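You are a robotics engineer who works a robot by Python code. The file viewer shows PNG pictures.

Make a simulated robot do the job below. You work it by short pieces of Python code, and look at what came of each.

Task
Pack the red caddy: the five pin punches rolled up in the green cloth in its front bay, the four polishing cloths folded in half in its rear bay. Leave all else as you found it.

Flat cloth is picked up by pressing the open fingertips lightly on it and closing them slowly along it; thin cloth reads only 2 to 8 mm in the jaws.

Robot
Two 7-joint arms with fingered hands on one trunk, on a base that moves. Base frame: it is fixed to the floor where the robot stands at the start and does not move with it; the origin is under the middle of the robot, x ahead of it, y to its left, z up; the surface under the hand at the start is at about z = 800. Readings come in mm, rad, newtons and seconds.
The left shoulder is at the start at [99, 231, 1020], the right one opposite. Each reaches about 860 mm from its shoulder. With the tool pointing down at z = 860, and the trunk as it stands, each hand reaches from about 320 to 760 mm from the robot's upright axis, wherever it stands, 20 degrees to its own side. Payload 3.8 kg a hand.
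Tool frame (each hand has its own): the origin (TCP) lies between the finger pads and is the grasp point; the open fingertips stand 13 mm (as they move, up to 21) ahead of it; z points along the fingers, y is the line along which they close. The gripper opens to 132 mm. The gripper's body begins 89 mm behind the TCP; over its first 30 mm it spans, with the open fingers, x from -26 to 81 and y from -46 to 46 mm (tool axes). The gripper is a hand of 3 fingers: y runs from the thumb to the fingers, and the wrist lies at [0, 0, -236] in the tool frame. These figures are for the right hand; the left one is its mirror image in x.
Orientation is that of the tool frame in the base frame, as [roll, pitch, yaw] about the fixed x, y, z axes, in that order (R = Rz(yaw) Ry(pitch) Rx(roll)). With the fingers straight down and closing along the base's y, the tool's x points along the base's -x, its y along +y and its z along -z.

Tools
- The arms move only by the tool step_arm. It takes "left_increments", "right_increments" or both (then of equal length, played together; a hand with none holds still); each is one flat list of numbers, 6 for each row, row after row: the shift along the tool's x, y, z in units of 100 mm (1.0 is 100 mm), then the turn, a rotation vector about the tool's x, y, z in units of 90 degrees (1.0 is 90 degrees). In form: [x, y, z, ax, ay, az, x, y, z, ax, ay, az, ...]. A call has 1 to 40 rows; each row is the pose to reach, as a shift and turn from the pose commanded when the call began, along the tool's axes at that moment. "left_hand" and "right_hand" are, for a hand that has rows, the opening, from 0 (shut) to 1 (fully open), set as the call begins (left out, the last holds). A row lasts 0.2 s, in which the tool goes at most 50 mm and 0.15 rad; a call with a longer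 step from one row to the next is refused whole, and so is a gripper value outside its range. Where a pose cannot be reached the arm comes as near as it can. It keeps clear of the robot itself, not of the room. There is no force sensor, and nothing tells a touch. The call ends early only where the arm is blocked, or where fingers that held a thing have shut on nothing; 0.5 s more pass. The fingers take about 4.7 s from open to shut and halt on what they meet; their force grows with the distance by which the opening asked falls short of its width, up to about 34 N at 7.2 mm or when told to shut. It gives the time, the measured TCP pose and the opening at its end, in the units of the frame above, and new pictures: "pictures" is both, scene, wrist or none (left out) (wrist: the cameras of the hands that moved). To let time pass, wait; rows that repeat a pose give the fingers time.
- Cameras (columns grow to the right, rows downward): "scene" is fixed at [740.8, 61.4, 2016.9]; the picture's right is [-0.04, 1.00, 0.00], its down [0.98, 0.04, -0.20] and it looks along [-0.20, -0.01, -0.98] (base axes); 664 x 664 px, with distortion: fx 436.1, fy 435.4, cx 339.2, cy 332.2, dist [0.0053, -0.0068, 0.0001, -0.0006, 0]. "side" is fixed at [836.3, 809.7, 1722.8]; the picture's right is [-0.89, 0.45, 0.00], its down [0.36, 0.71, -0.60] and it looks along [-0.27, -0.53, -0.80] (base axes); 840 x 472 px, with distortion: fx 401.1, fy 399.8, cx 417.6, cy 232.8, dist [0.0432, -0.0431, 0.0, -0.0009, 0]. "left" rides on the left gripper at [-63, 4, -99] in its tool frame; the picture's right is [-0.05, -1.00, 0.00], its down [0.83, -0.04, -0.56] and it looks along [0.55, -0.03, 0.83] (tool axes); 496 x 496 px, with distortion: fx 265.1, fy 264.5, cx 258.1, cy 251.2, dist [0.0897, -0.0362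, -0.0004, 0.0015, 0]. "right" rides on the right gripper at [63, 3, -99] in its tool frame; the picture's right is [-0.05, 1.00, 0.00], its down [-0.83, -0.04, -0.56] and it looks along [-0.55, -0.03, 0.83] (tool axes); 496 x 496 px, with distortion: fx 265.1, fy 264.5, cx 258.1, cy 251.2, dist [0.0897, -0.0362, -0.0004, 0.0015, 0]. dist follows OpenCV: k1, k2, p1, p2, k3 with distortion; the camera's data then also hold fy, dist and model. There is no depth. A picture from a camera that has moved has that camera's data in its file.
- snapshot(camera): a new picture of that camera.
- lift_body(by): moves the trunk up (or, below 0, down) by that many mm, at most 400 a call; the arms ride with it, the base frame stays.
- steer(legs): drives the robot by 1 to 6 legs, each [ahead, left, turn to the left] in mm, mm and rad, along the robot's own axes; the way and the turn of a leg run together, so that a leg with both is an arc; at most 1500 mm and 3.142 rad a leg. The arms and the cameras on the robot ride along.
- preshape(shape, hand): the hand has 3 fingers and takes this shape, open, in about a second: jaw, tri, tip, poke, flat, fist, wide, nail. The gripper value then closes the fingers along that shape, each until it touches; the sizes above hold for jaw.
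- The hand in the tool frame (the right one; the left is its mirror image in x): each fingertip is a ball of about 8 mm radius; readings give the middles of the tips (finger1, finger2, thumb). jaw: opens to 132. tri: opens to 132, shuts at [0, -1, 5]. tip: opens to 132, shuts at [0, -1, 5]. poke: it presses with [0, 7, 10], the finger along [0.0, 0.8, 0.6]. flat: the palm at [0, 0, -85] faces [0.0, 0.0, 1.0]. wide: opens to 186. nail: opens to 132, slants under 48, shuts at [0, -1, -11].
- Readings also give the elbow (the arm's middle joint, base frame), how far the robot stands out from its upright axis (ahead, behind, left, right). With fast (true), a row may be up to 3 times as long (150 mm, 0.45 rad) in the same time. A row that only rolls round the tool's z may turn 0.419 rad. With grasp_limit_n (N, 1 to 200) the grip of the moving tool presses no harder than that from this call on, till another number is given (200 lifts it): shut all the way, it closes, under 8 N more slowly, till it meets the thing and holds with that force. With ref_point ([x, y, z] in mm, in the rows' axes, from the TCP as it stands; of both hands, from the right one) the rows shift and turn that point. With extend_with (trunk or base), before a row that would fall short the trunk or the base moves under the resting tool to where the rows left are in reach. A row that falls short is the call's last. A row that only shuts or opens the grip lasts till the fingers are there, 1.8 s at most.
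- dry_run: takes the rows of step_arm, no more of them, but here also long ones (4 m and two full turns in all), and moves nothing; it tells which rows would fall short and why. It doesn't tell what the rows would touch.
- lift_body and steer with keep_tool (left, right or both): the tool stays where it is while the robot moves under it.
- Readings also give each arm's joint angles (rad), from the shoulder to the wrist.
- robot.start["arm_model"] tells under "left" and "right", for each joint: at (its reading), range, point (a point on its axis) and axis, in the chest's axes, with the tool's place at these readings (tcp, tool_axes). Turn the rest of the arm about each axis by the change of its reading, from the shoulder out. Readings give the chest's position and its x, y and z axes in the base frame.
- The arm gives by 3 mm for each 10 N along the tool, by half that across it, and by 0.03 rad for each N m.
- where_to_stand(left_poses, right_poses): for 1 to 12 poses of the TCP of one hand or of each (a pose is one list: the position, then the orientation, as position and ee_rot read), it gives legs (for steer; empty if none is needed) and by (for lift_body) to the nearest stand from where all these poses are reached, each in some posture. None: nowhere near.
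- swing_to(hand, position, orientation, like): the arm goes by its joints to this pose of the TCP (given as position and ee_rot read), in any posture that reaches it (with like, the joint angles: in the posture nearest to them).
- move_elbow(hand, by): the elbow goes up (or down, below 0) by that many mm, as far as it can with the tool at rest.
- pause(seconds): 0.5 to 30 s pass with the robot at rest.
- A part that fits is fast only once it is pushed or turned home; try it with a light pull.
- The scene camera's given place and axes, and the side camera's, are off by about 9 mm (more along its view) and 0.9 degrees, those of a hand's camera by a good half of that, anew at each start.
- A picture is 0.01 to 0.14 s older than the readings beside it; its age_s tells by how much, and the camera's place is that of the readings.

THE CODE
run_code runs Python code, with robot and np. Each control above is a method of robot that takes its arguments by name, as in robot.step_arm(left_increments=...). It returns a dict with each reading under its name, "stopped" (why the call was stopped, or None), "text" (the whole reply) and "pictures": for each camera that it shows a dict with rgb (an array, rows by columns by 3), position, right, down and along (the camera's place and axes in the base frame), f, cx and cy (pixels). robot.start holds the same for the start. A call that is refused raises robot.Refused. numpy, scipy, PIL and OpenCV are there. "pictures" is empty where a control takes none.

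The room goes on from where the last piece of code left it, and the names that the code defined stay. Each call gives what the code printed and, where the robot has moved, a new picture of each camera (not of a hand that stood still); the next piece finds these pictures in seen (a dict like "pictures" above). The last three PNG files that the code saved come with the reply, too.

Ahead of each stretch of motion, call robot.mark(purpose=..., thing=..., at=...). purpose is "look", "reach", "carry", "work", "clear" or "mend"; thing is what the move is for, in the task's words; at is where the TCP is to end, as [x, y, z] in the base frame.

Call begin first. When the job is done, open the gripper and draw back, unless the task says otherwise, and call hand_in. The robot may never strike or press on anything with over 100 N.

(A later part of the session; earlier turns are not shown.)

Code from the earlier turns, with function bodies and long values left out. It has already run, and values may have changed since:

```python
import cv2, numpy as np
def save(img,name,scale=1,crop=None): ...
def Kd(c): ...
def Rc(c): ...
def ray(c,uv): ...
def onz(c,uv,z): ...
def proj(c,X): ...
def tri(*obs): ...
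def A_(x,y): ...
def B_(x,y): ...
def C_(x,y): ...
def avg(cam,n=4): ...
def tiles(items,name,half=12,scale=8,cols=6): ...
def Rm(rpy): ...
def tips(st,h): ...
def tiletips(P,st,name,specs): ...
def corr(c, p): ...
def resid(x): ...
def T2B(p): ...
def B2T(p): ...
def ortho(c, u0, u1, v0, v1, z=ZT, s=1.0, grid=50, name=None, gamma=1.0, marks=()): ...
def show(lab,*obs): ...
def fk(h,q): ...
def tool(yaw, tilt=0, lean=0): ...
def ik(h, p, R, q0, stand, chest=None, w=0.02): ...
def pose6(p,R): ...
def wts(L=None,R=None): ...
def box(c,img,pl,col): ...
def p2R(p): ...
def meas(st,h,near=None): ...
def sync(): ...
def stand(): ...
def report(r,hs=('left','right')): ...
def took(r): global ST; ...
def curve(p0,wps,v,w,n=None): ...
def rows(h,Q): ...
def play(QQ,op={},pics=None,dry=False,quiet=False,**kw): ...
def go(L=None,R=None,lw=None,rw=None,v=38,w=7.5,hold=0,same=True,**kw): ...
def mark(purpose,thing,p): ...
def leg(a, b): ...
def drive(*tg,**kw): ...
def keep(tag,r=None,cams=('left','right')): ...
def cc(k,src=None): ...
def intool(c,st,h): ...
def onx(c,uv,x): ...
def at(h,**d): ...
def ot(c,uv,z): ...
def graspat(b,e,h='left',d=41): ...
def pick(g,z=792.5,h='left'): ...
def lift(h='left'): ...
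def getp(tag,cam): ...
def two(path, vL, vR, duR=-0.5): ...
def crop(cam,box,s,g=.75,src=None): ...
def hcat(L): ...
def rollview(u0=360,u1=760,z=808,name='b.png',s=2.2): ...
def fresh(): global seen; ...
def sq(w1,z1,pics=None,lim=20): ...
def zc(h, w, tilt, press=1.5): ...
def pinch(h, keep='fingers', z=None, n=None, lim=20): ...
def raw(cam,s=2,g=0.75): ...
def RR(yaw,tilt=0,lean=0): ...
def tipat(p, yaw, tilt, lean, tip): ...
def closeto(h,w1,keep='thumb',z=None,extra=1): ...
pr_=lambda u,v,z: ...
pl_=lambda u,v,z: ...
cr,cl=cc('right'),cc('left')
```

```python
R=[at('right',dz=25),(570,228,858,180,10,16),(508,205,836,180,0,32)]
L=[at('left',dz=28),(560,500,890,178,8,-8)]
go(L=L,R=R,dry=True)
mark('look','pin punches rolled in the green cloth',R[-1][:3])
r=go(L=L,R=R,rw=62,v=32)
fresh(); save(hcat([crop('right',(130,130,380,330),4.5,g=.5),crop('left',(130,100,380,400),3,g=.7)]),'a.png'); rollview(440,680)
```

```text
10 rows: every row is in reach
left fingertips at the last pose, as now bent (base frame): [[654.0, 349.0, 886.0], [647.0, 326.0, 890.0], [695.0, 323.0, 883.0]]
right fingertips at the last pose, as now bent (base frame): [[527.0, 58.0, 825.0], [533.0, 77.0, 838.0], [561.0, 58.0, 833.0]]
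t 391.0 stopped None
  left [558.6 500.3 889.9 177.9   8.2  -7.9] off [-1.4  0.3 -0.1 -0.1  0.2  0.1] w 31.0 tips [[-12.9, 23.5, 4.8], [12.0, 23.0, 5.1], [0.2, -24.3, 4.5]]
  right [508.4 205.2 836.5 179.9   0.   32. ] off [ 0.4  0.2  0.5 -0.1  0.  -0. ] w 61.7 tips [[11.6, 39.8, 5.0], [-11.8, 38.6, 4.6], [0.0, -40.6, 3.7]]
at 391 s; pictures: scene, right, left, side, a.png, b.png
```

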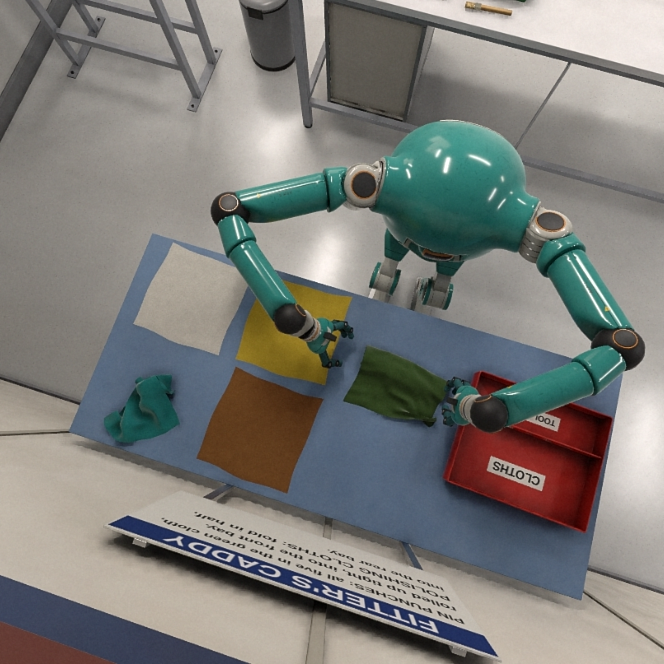

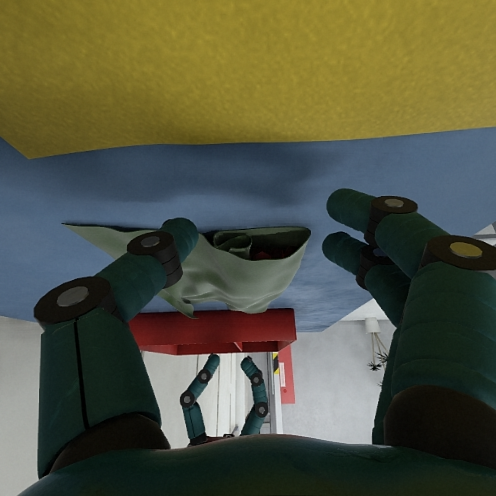

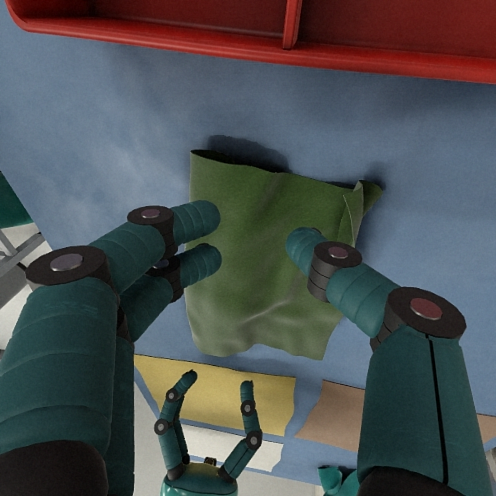

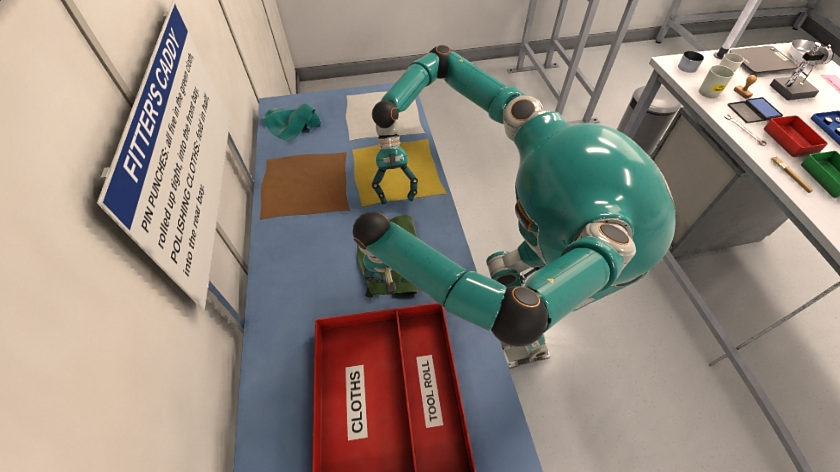

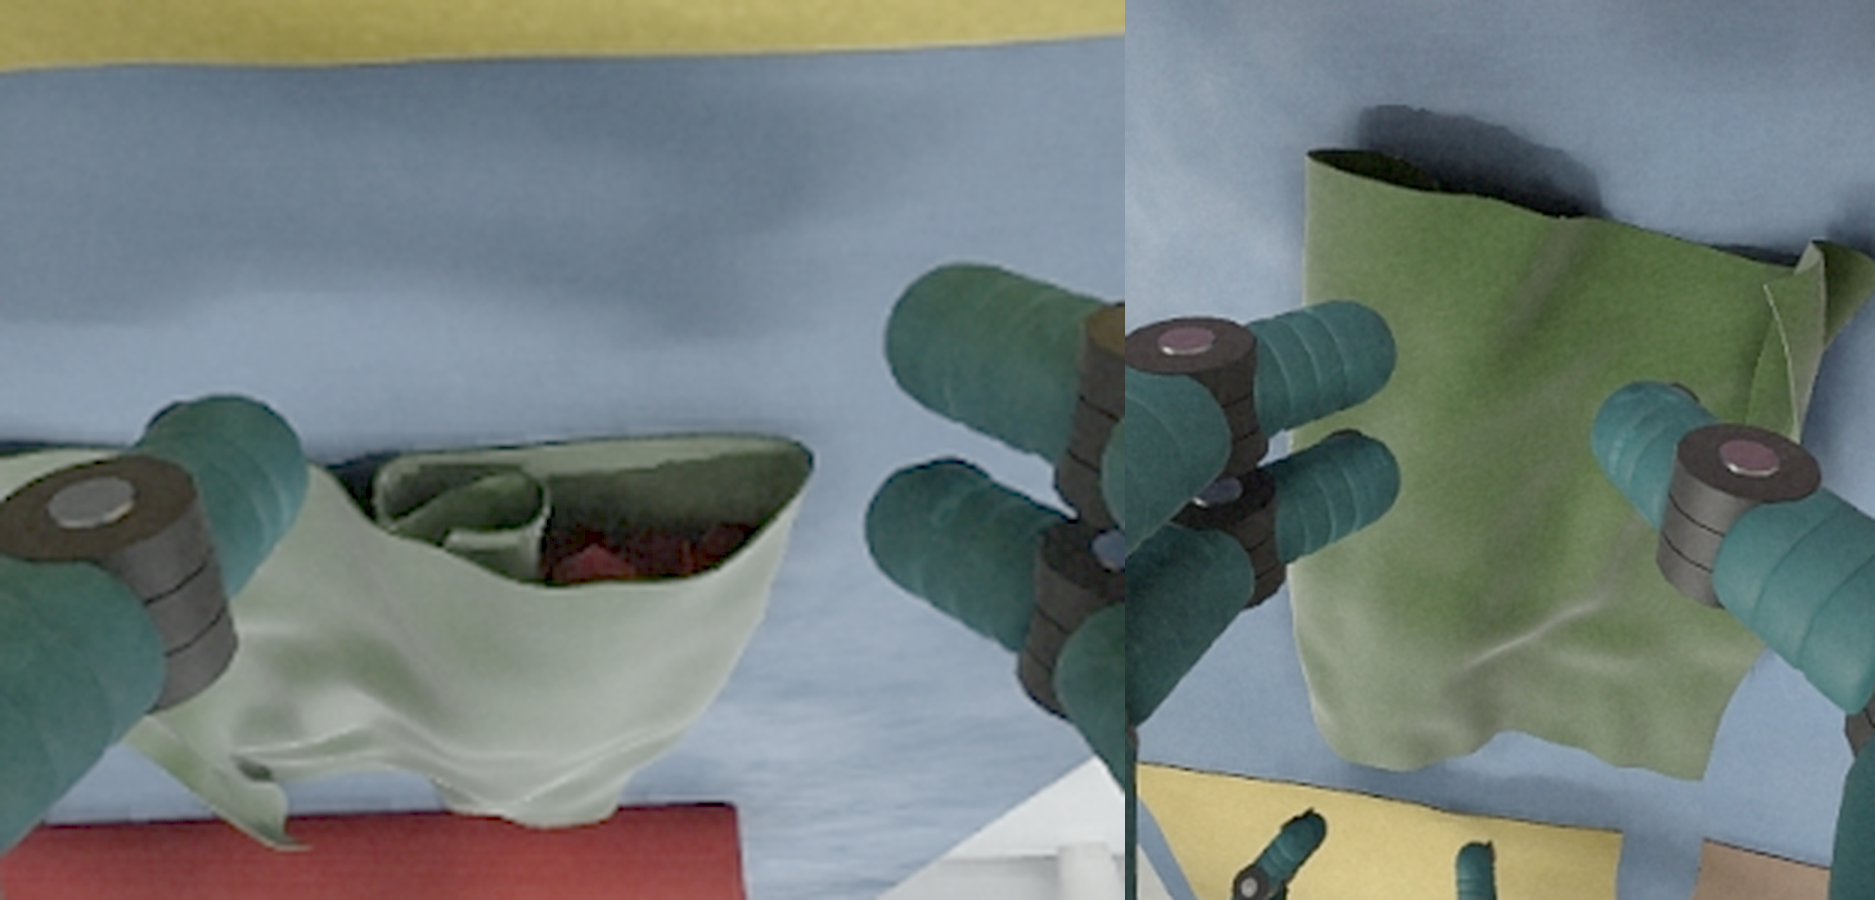

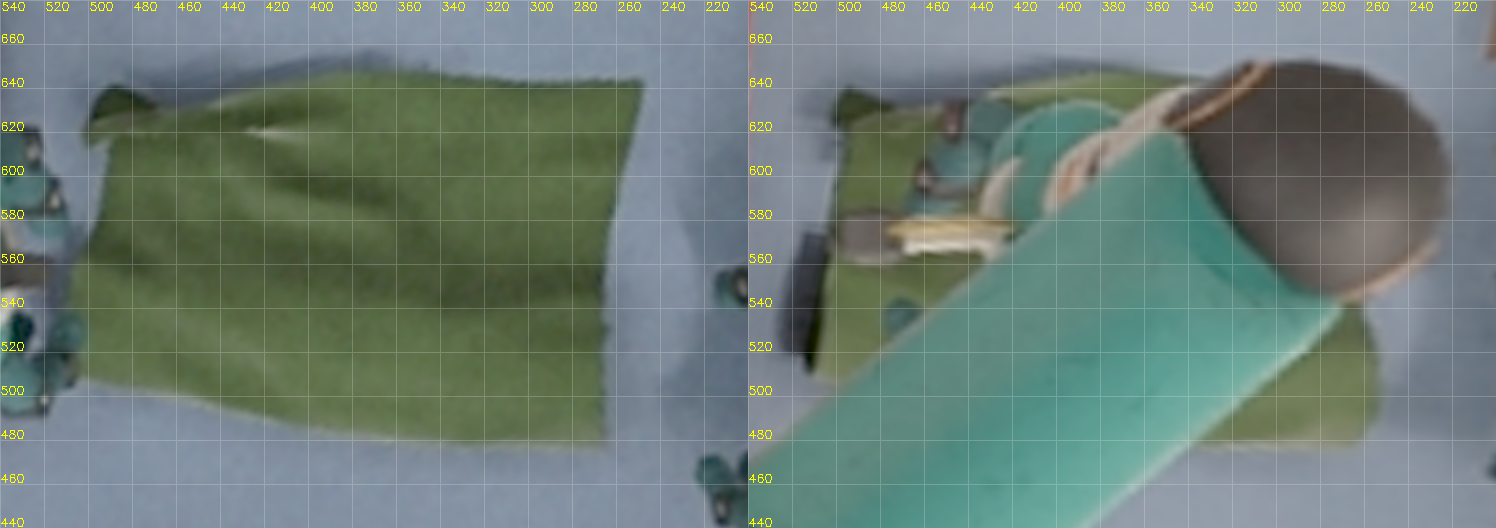

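```python
ims=[robot.snapshot(camera='right')['pictures']['right']['rgb'].astype(float) for _ in range(6)]
avg=np.mean(ims,0)
import cv2
sub=avg[212:282,195:320][::-1,::-1]
big=cv2.resize(sub,None,fx=14,fy=14,interpolation=cv2.INTER_CUBIC)
save(np.clip(255*(np.clip(big,0,255)/110.)**.5,0,255).astype(np.uint8),'a.png')
cr=cc('right')
def onV(c,uv,V):
    a=np.array(ot(c,uv,800.)); b=np.array(ot(c,uv,840.)); a=np.r_[a[:2],800]; b=np.r_[b[:2],840]; t=(V-a[1])/(b[1]-a[1]); return a+t*(b-a)
for nm,p in dict(front=(815,460),bottomrear=(385,470),flaptop=(378,520),fold=(545,490),foldbot=(510,475),hemend=(445,545),hemtop=(540,535),top=(640,588),tfront=(715,570)).items():
    uv=(130+p[0]/4.5,130+p[1]/4.5); print(nm,onV(cr,uv,266).round(0))
for nm,p in dict(b1=(595,547),b2=(660,535),b3=(730,528)).items():
    uv=(130+p[0]/4.5,130+p[1]/4.5); print(nm,np.round(ot(cr,uv,802.)),np.round(ot(cr,uv,815.)))
```

```text
front [473. 266. 803.]
bottomrear [542. 266. 801.]
flaptop [543. 266. 810.]
fold [516. 266. 806.]
foldbot [522. 266. 803.]
hemend [532. 266. 815.]
hemtop [517. 266. 814.]
top [502. 266. 824.]
tfront [490. 266. 821.]
b1 [509. 298. 802.] [509. 269. 815.]
b2 [497. 294. 802.] [498. 266. 815.]
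b3 [485. 292. 802.] [488. 264. 815.]
at 391 s; pictures: a.png
```

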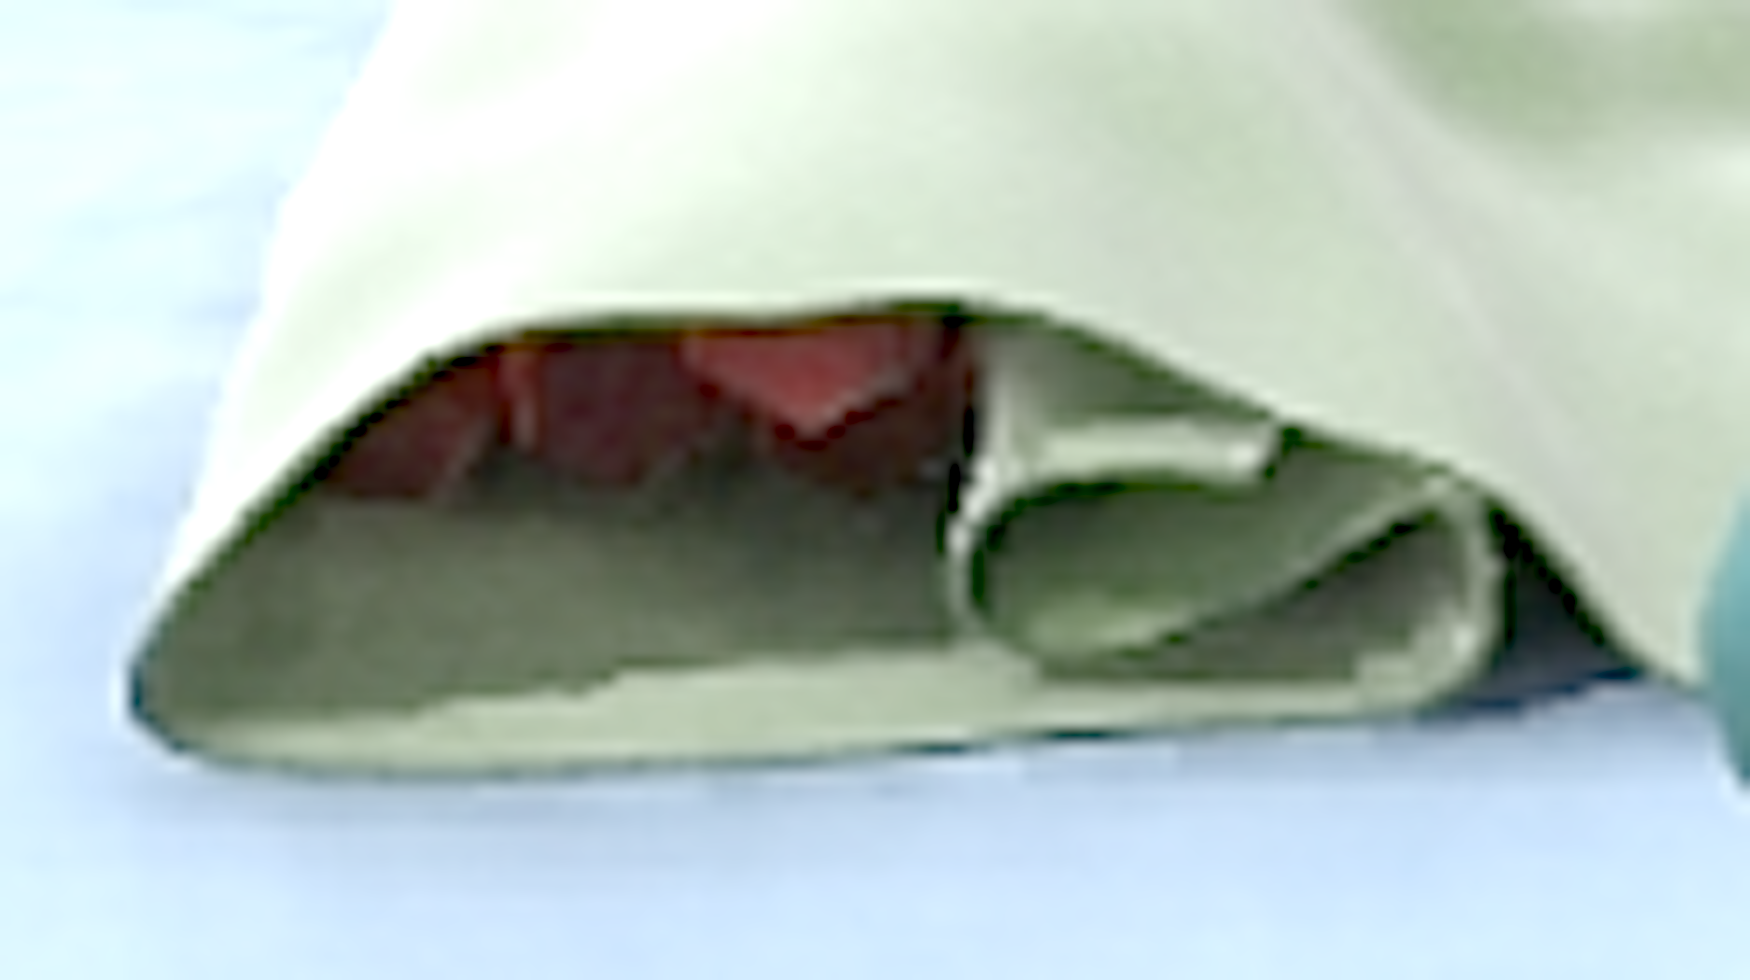

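```python
from scipy.optimize import least_squares
def proj(c,P):
    X=np.array(T2B(P))-np.array(c['position']); x=X@np.array(c['right']); y=X@np.array(c['down']); z=X@np.array(c['along'])
    a,b=x/z,y/z; k=c.get('dist',[0]*5); r2=a*a+b*b; s=1+k[0]*r2+k[1]*r2*r2
    return np.array([c['cx']+c['f']*(a*s+2*k[2]*a*b+k[3]*(r2+2*a*a)),c['cy']+c.get('fy',c['f'])*(b*s+k[2]*(r2+2*b*b)+2*k[3]*a*b)])
print(proj(cr,(473,266,803)),130+815/4.5,130+460/4.5)
x0,y0,x1,y1=175,215,325,330; S=10
sub=avg[y0:y1,x0:x1]; big=cv2.resize(sub,None,fx=S,fy=S,interpolation=cv2.INTER_CUBIC)
big=np.clip(255*(np.clip(big,0,255)/150.)**.9,0,255).astype(np.uint8).copy()
for V,col in((292,(255,255,0)),(372,(0,255,255))):
    for (u,z) in[(485,809),(498,809.5),(513,809.5),(506,822),(491,821.5),(528,809.5)]:
        pts=np.array([(proj(cr,(u+7.5*np.sin(a),V,z+7.5*np.cos(a)))-[x0,y0]+.5)*S for a in np.arange(6)*np.pi/3]).astype(np.int32)
        cv2.polylines(big,[pts],True,col,1)
save(big[::-1,::-1].copy(),'a.png')
```

```text
[311.39113543 232.37354252] 311.1111111111111 232.22222222222223
at 391 s; pictures: a.png
```

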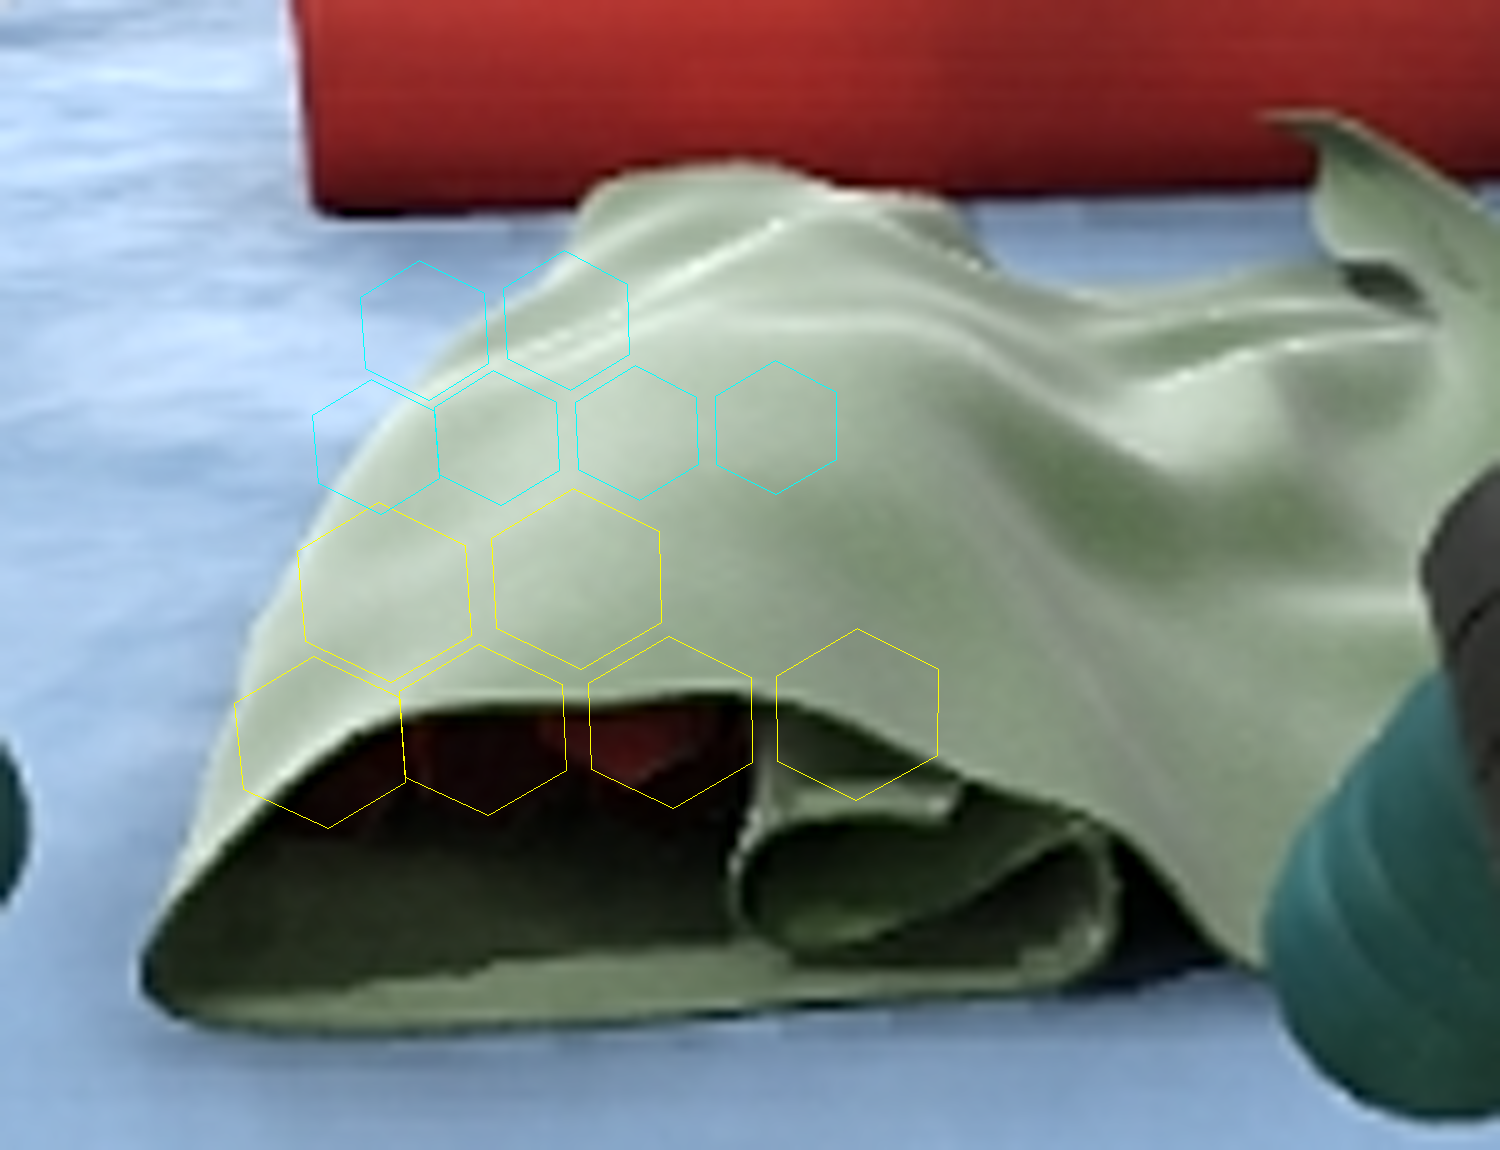

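```python
R=[(520,262,872,180,0,18),(531,330,866,177,0,3),(531,337,846,176,0,0),(531,337,835,176,0,0)]
mark('reach','green cloth',R[-1][:3])
r=go(R=R,L=[(520,540,872,178,0,-22)],rw=6,lw=50,v=22)
fresh(); save(hcat([crop('left',(100,130,400,430),3),crop('right',(60,0,440,380),2.37)]),'a.png')
```

```text
t 393.5 stopped None
  left [518.9 540.4 872.  178.1  -0.1 -22. ] off [-1.1  0.4  0.   0.1 -0.1 -0. ] w 50.2 tips [[-11.9, 32.9, 5.0], [11.7, 32.5, 4.9], [-0.1, -33.8, 3.7]]
  right [531.7 337.1 838.  175.8  -0.3  -0. ] off [ 0.7  0.1  3.  -0.2 -0.3 -0. ] w 5.3 tips [[12.3, 8.8, 4.2], [-11.6, 7.9, 4.0], [-0.5, -12.0, 4.0]]
at 393 s; pictures: scene, right, left, side, a.png
```

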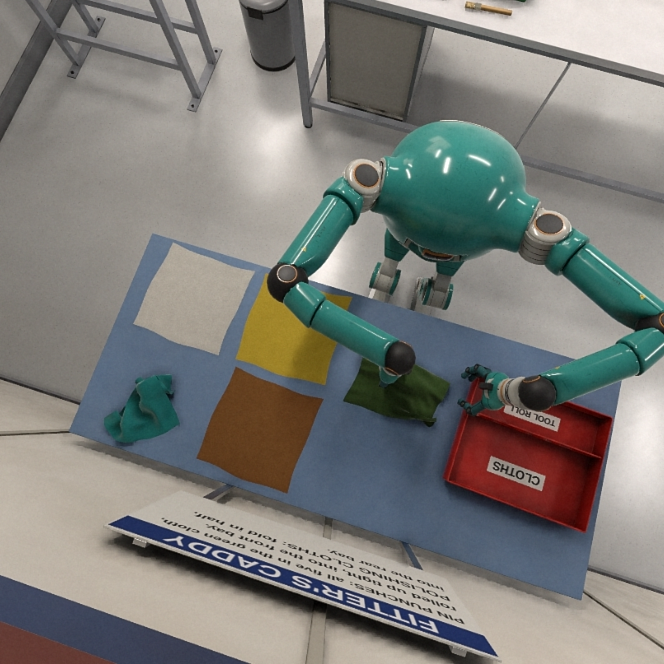

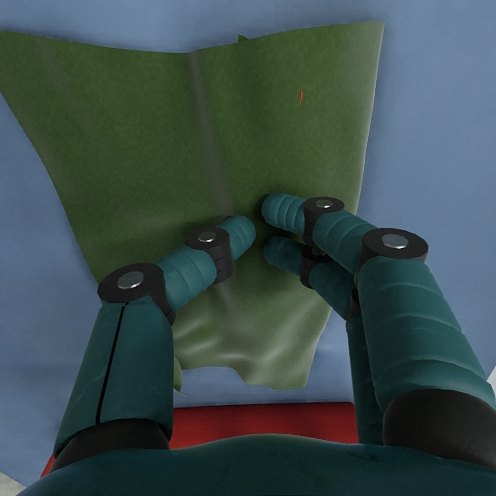

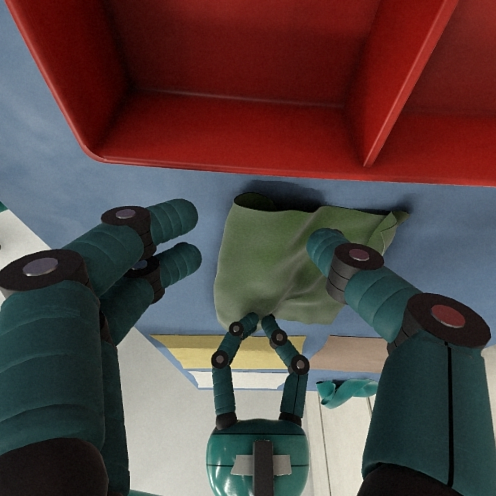

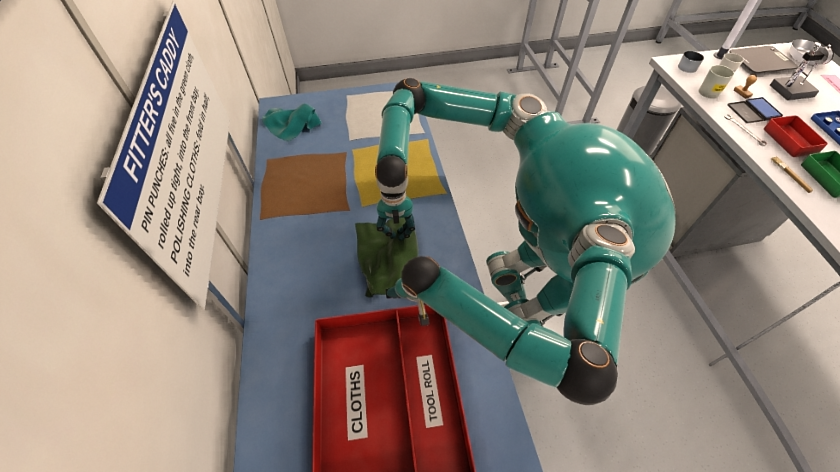

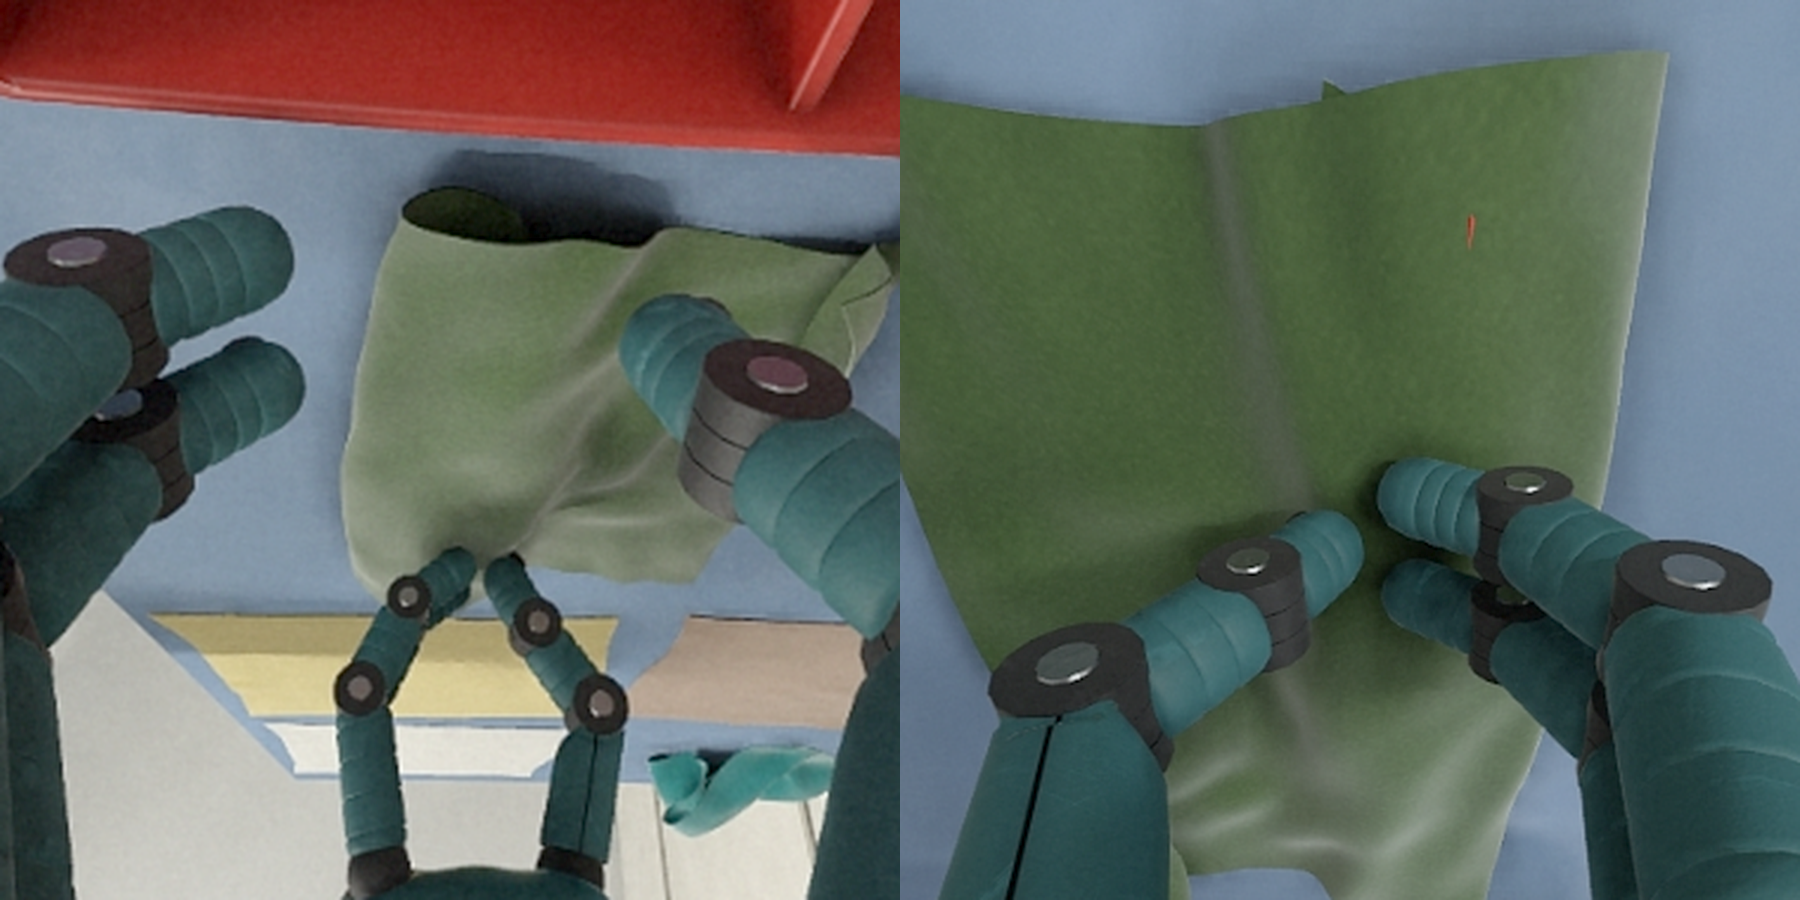

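```python
mark('work','green cloth',(497,339,836))
r=go(R=[at('right',du=-4,z=836.2),at('right',du=-34,dv=2,z=836)],v=10)
fresh(); save(hcat([crop('left',(100,130,400,430),3),crop('right',(60,0,440,380),2.37)]),'a.png'); rollview(420,680)
```

```text
t 395.1 stopped None
  right [498.4 339.4 837.8 175.8  -0.3   0.1] off [ 1.4  0.4  1.8 -0.2 -0.3  0.1] w 5.6 tips [[12.1, 9.9, 5.2], [-12.1, 9.5, 4.2], [-0.5, -12.0, 4.0]]
at 395 s; pictures: scene, right, side, a.png, b.png
```

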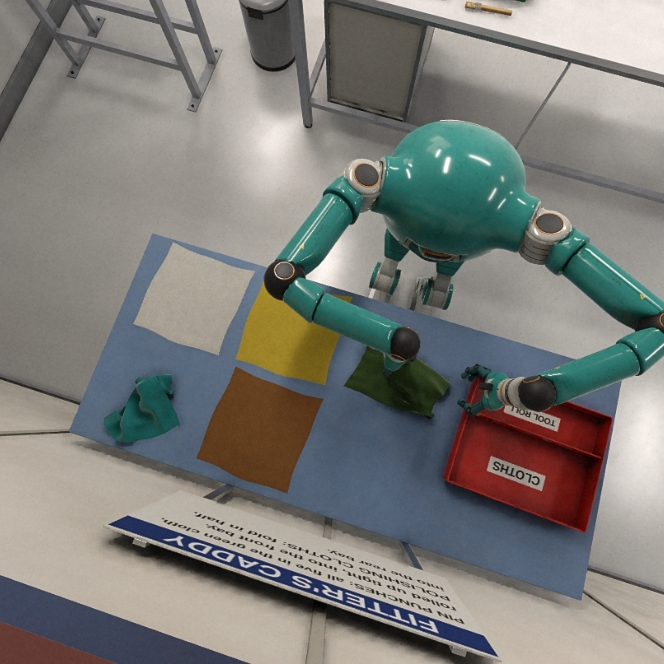

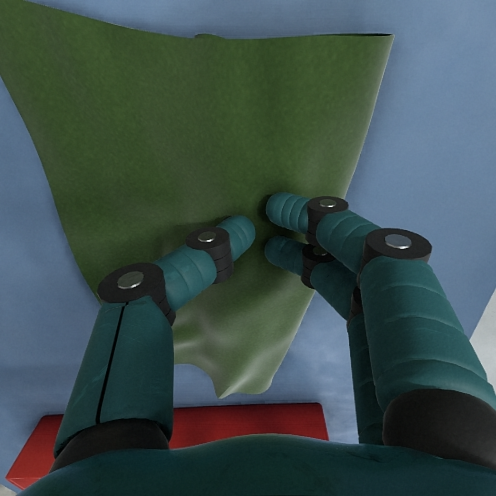

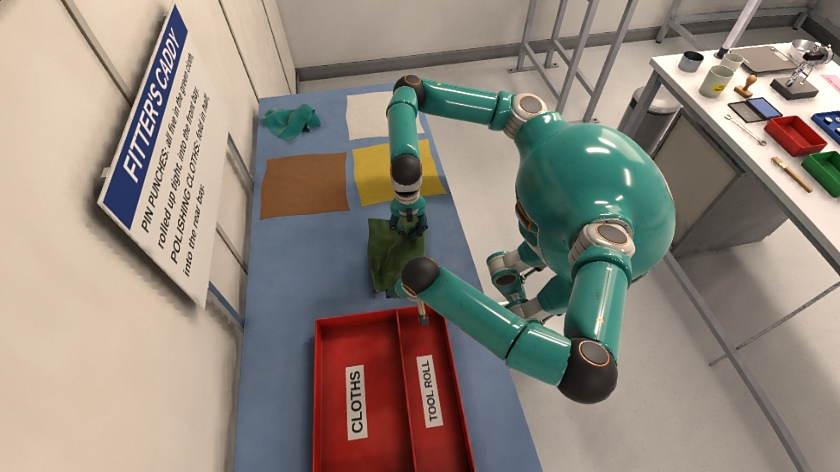

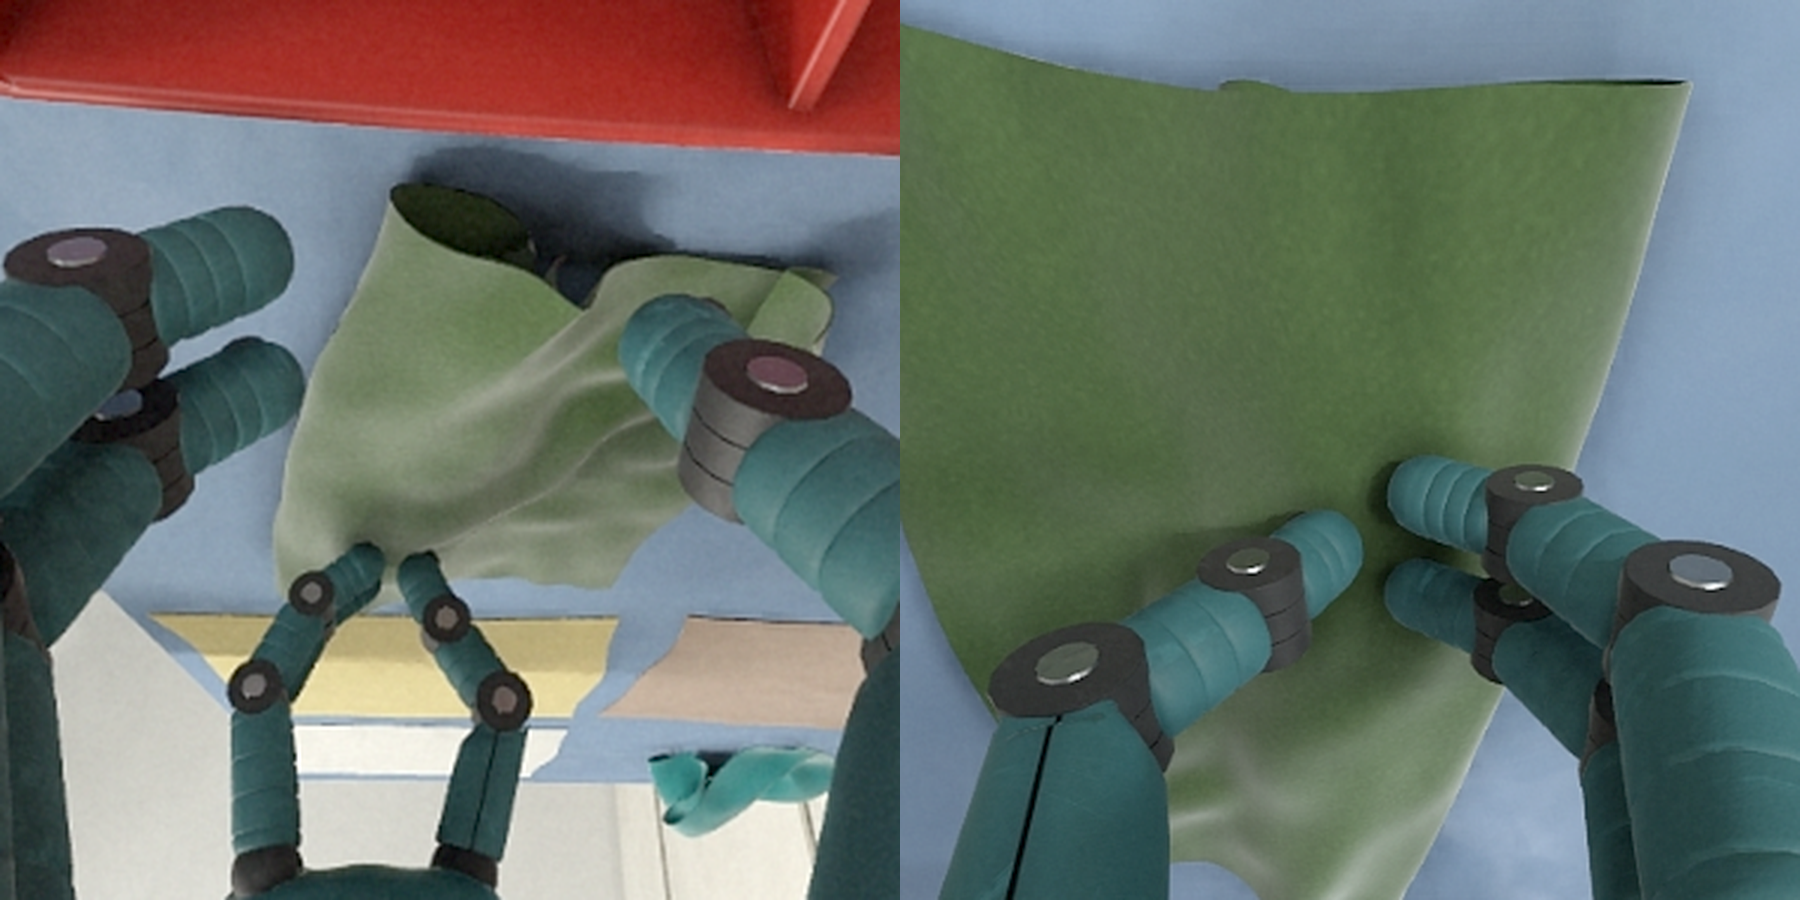

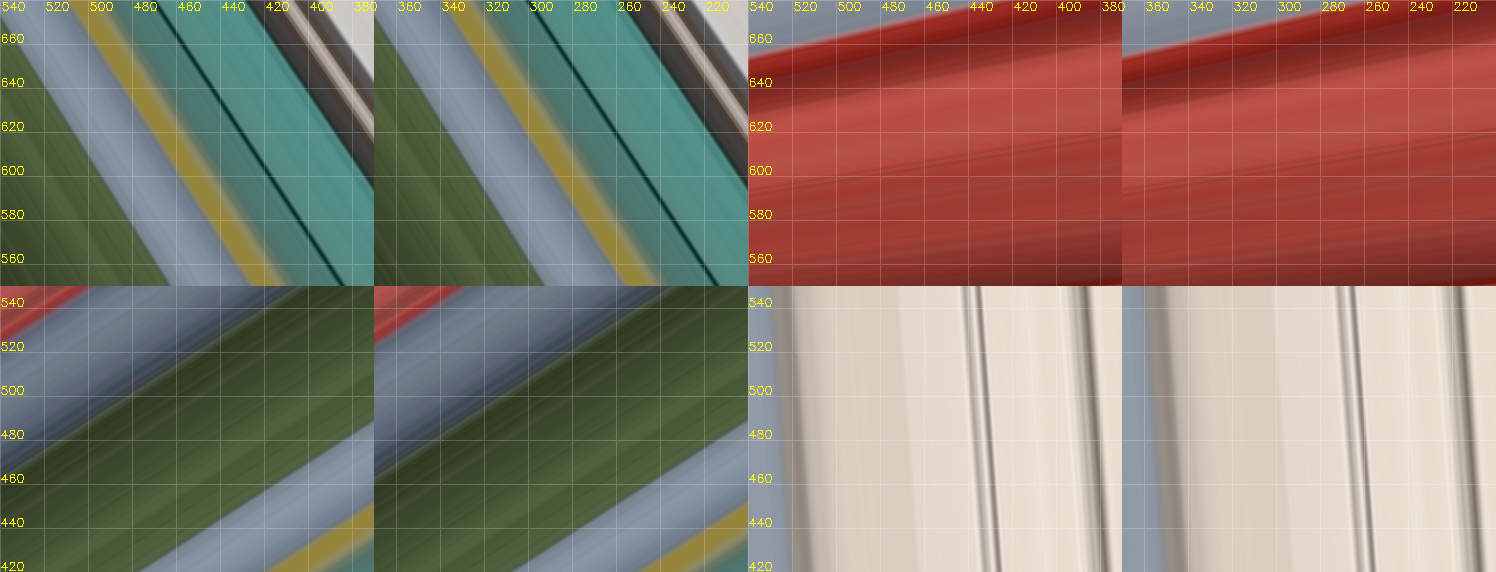

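```python
def proj(c,X):
    X=np.array(X,float)-np.array(c['position']); x=X@np.array(c['right']); y=X@np.array(c['down']); z=X@np.array(c['along'])
    z=np.where(z>1,z,np.nan); a,b=x/z,y/z; k=c.get('dist',[0]*5); r2=a*a+b*b; s=1+k[0]*r2+k[1]*r2*r2
    out=np.stack([c['cx']+c['f']*(a*s+2*k[2]*a*b+k[3]*(r2+2*a*a)),c['cy']+c.get('fy',c['f'])*(b*s+k[2]*(r2+2*b*b)+2*k[3]*a*b)],-1)
    return np.where((r2<2.6)[...,None],out,-1e4)
projT=lambda c,P: proj(c,T2B(P))
rollview(400,680); cr,cl=cc('right'),cc('left')
save(hcat([ortho(cr,420,640,240,400,z=808,s=4,grid=20,gamma=.65),ortho(cl,420,640,330,540,z=808,s=4,grid=20,gamma=.65)]),'c.png')
```

```text
at 395 s; pictures: b.png, c.png
```

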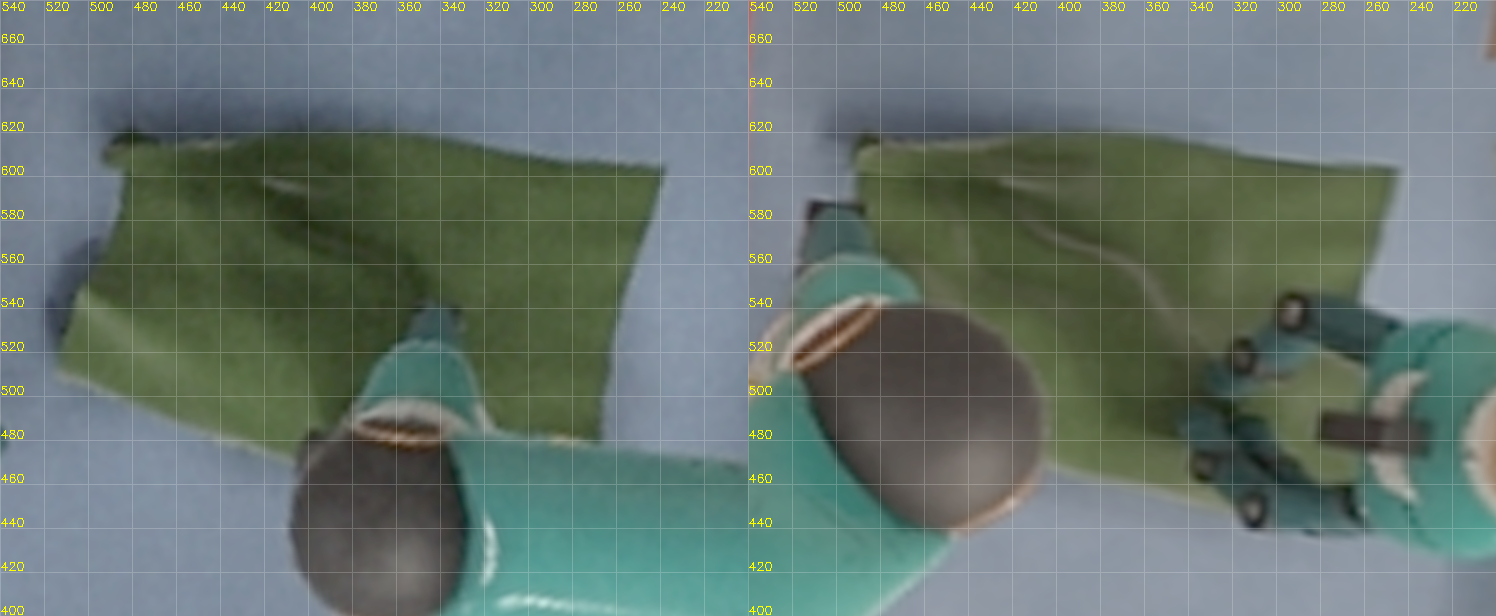

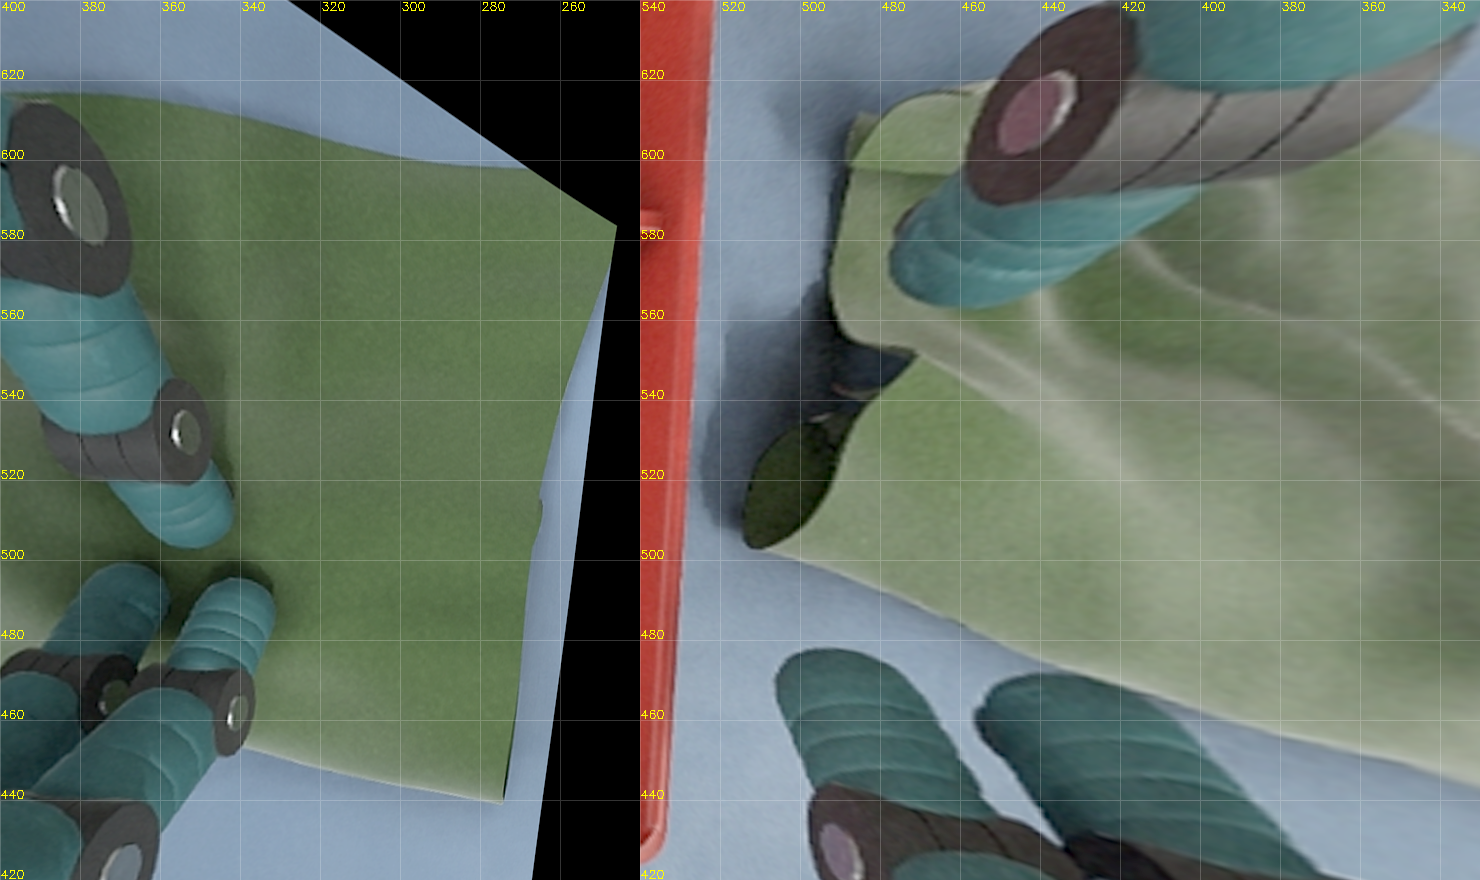

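```python
PL=np.array([587,384,811.2,178,0,0])
L=[(560,470,880,178,0,-12),(584,392,846,178,0,-2),PL+[0,0,12,0,0,0],PL]
R=[at('right',dz=24),(520,280,880,178,10,10),(545,246,884,178,20,16),(546,244,884,178,21,16)]
go(L=L,R=R,dry=True)
mark('mend','green cloth',PL[:3])
r=go(L=L,R=R,lw=35,v=28)
fresh(); save(hcat([crop('left',(60,30,440,410),2.37),crop('right',(60,100,440,480),2.37)]),'a.png')
```

```text
8 rows: every row is in reach
left fingertips at the last pose, as now bent (base frame): [[640.0, 233.0, 806.0], [633.0, 210.0, 806.0], [700.0, 201.0, 807.0]]
right fingertips at the last pose, as now bent (base frame): [[576.0, 82.0, 881.0], [587.0, 102.0, 887.0], [601.0, 86.0, 876.0]]
t 397.4 stopped None
  left [585.8 383.5 813.1 177.9  -0.   -0.2] off [-1.2 -0.5  1.9 -0.1 -0.  -0.2] w 33.5 tips [[-12.0, 25.3, 5.6], [12.0, 25.4, 5.4], [-0.4, -26.0, 3.6]]
  right [545.6 243.5 884.7 178.3  21.2  16. ] off [-0.4 -0.5  0.7  0.3  0.2  0. ] w 5.6 tips [[12.4, 12.0, 5.5], [-12.2, 11.4, 5.9], [-0.5, -12.0, 4.0]]
at 398 s; pictures: scene, right, left, side, a.png
```

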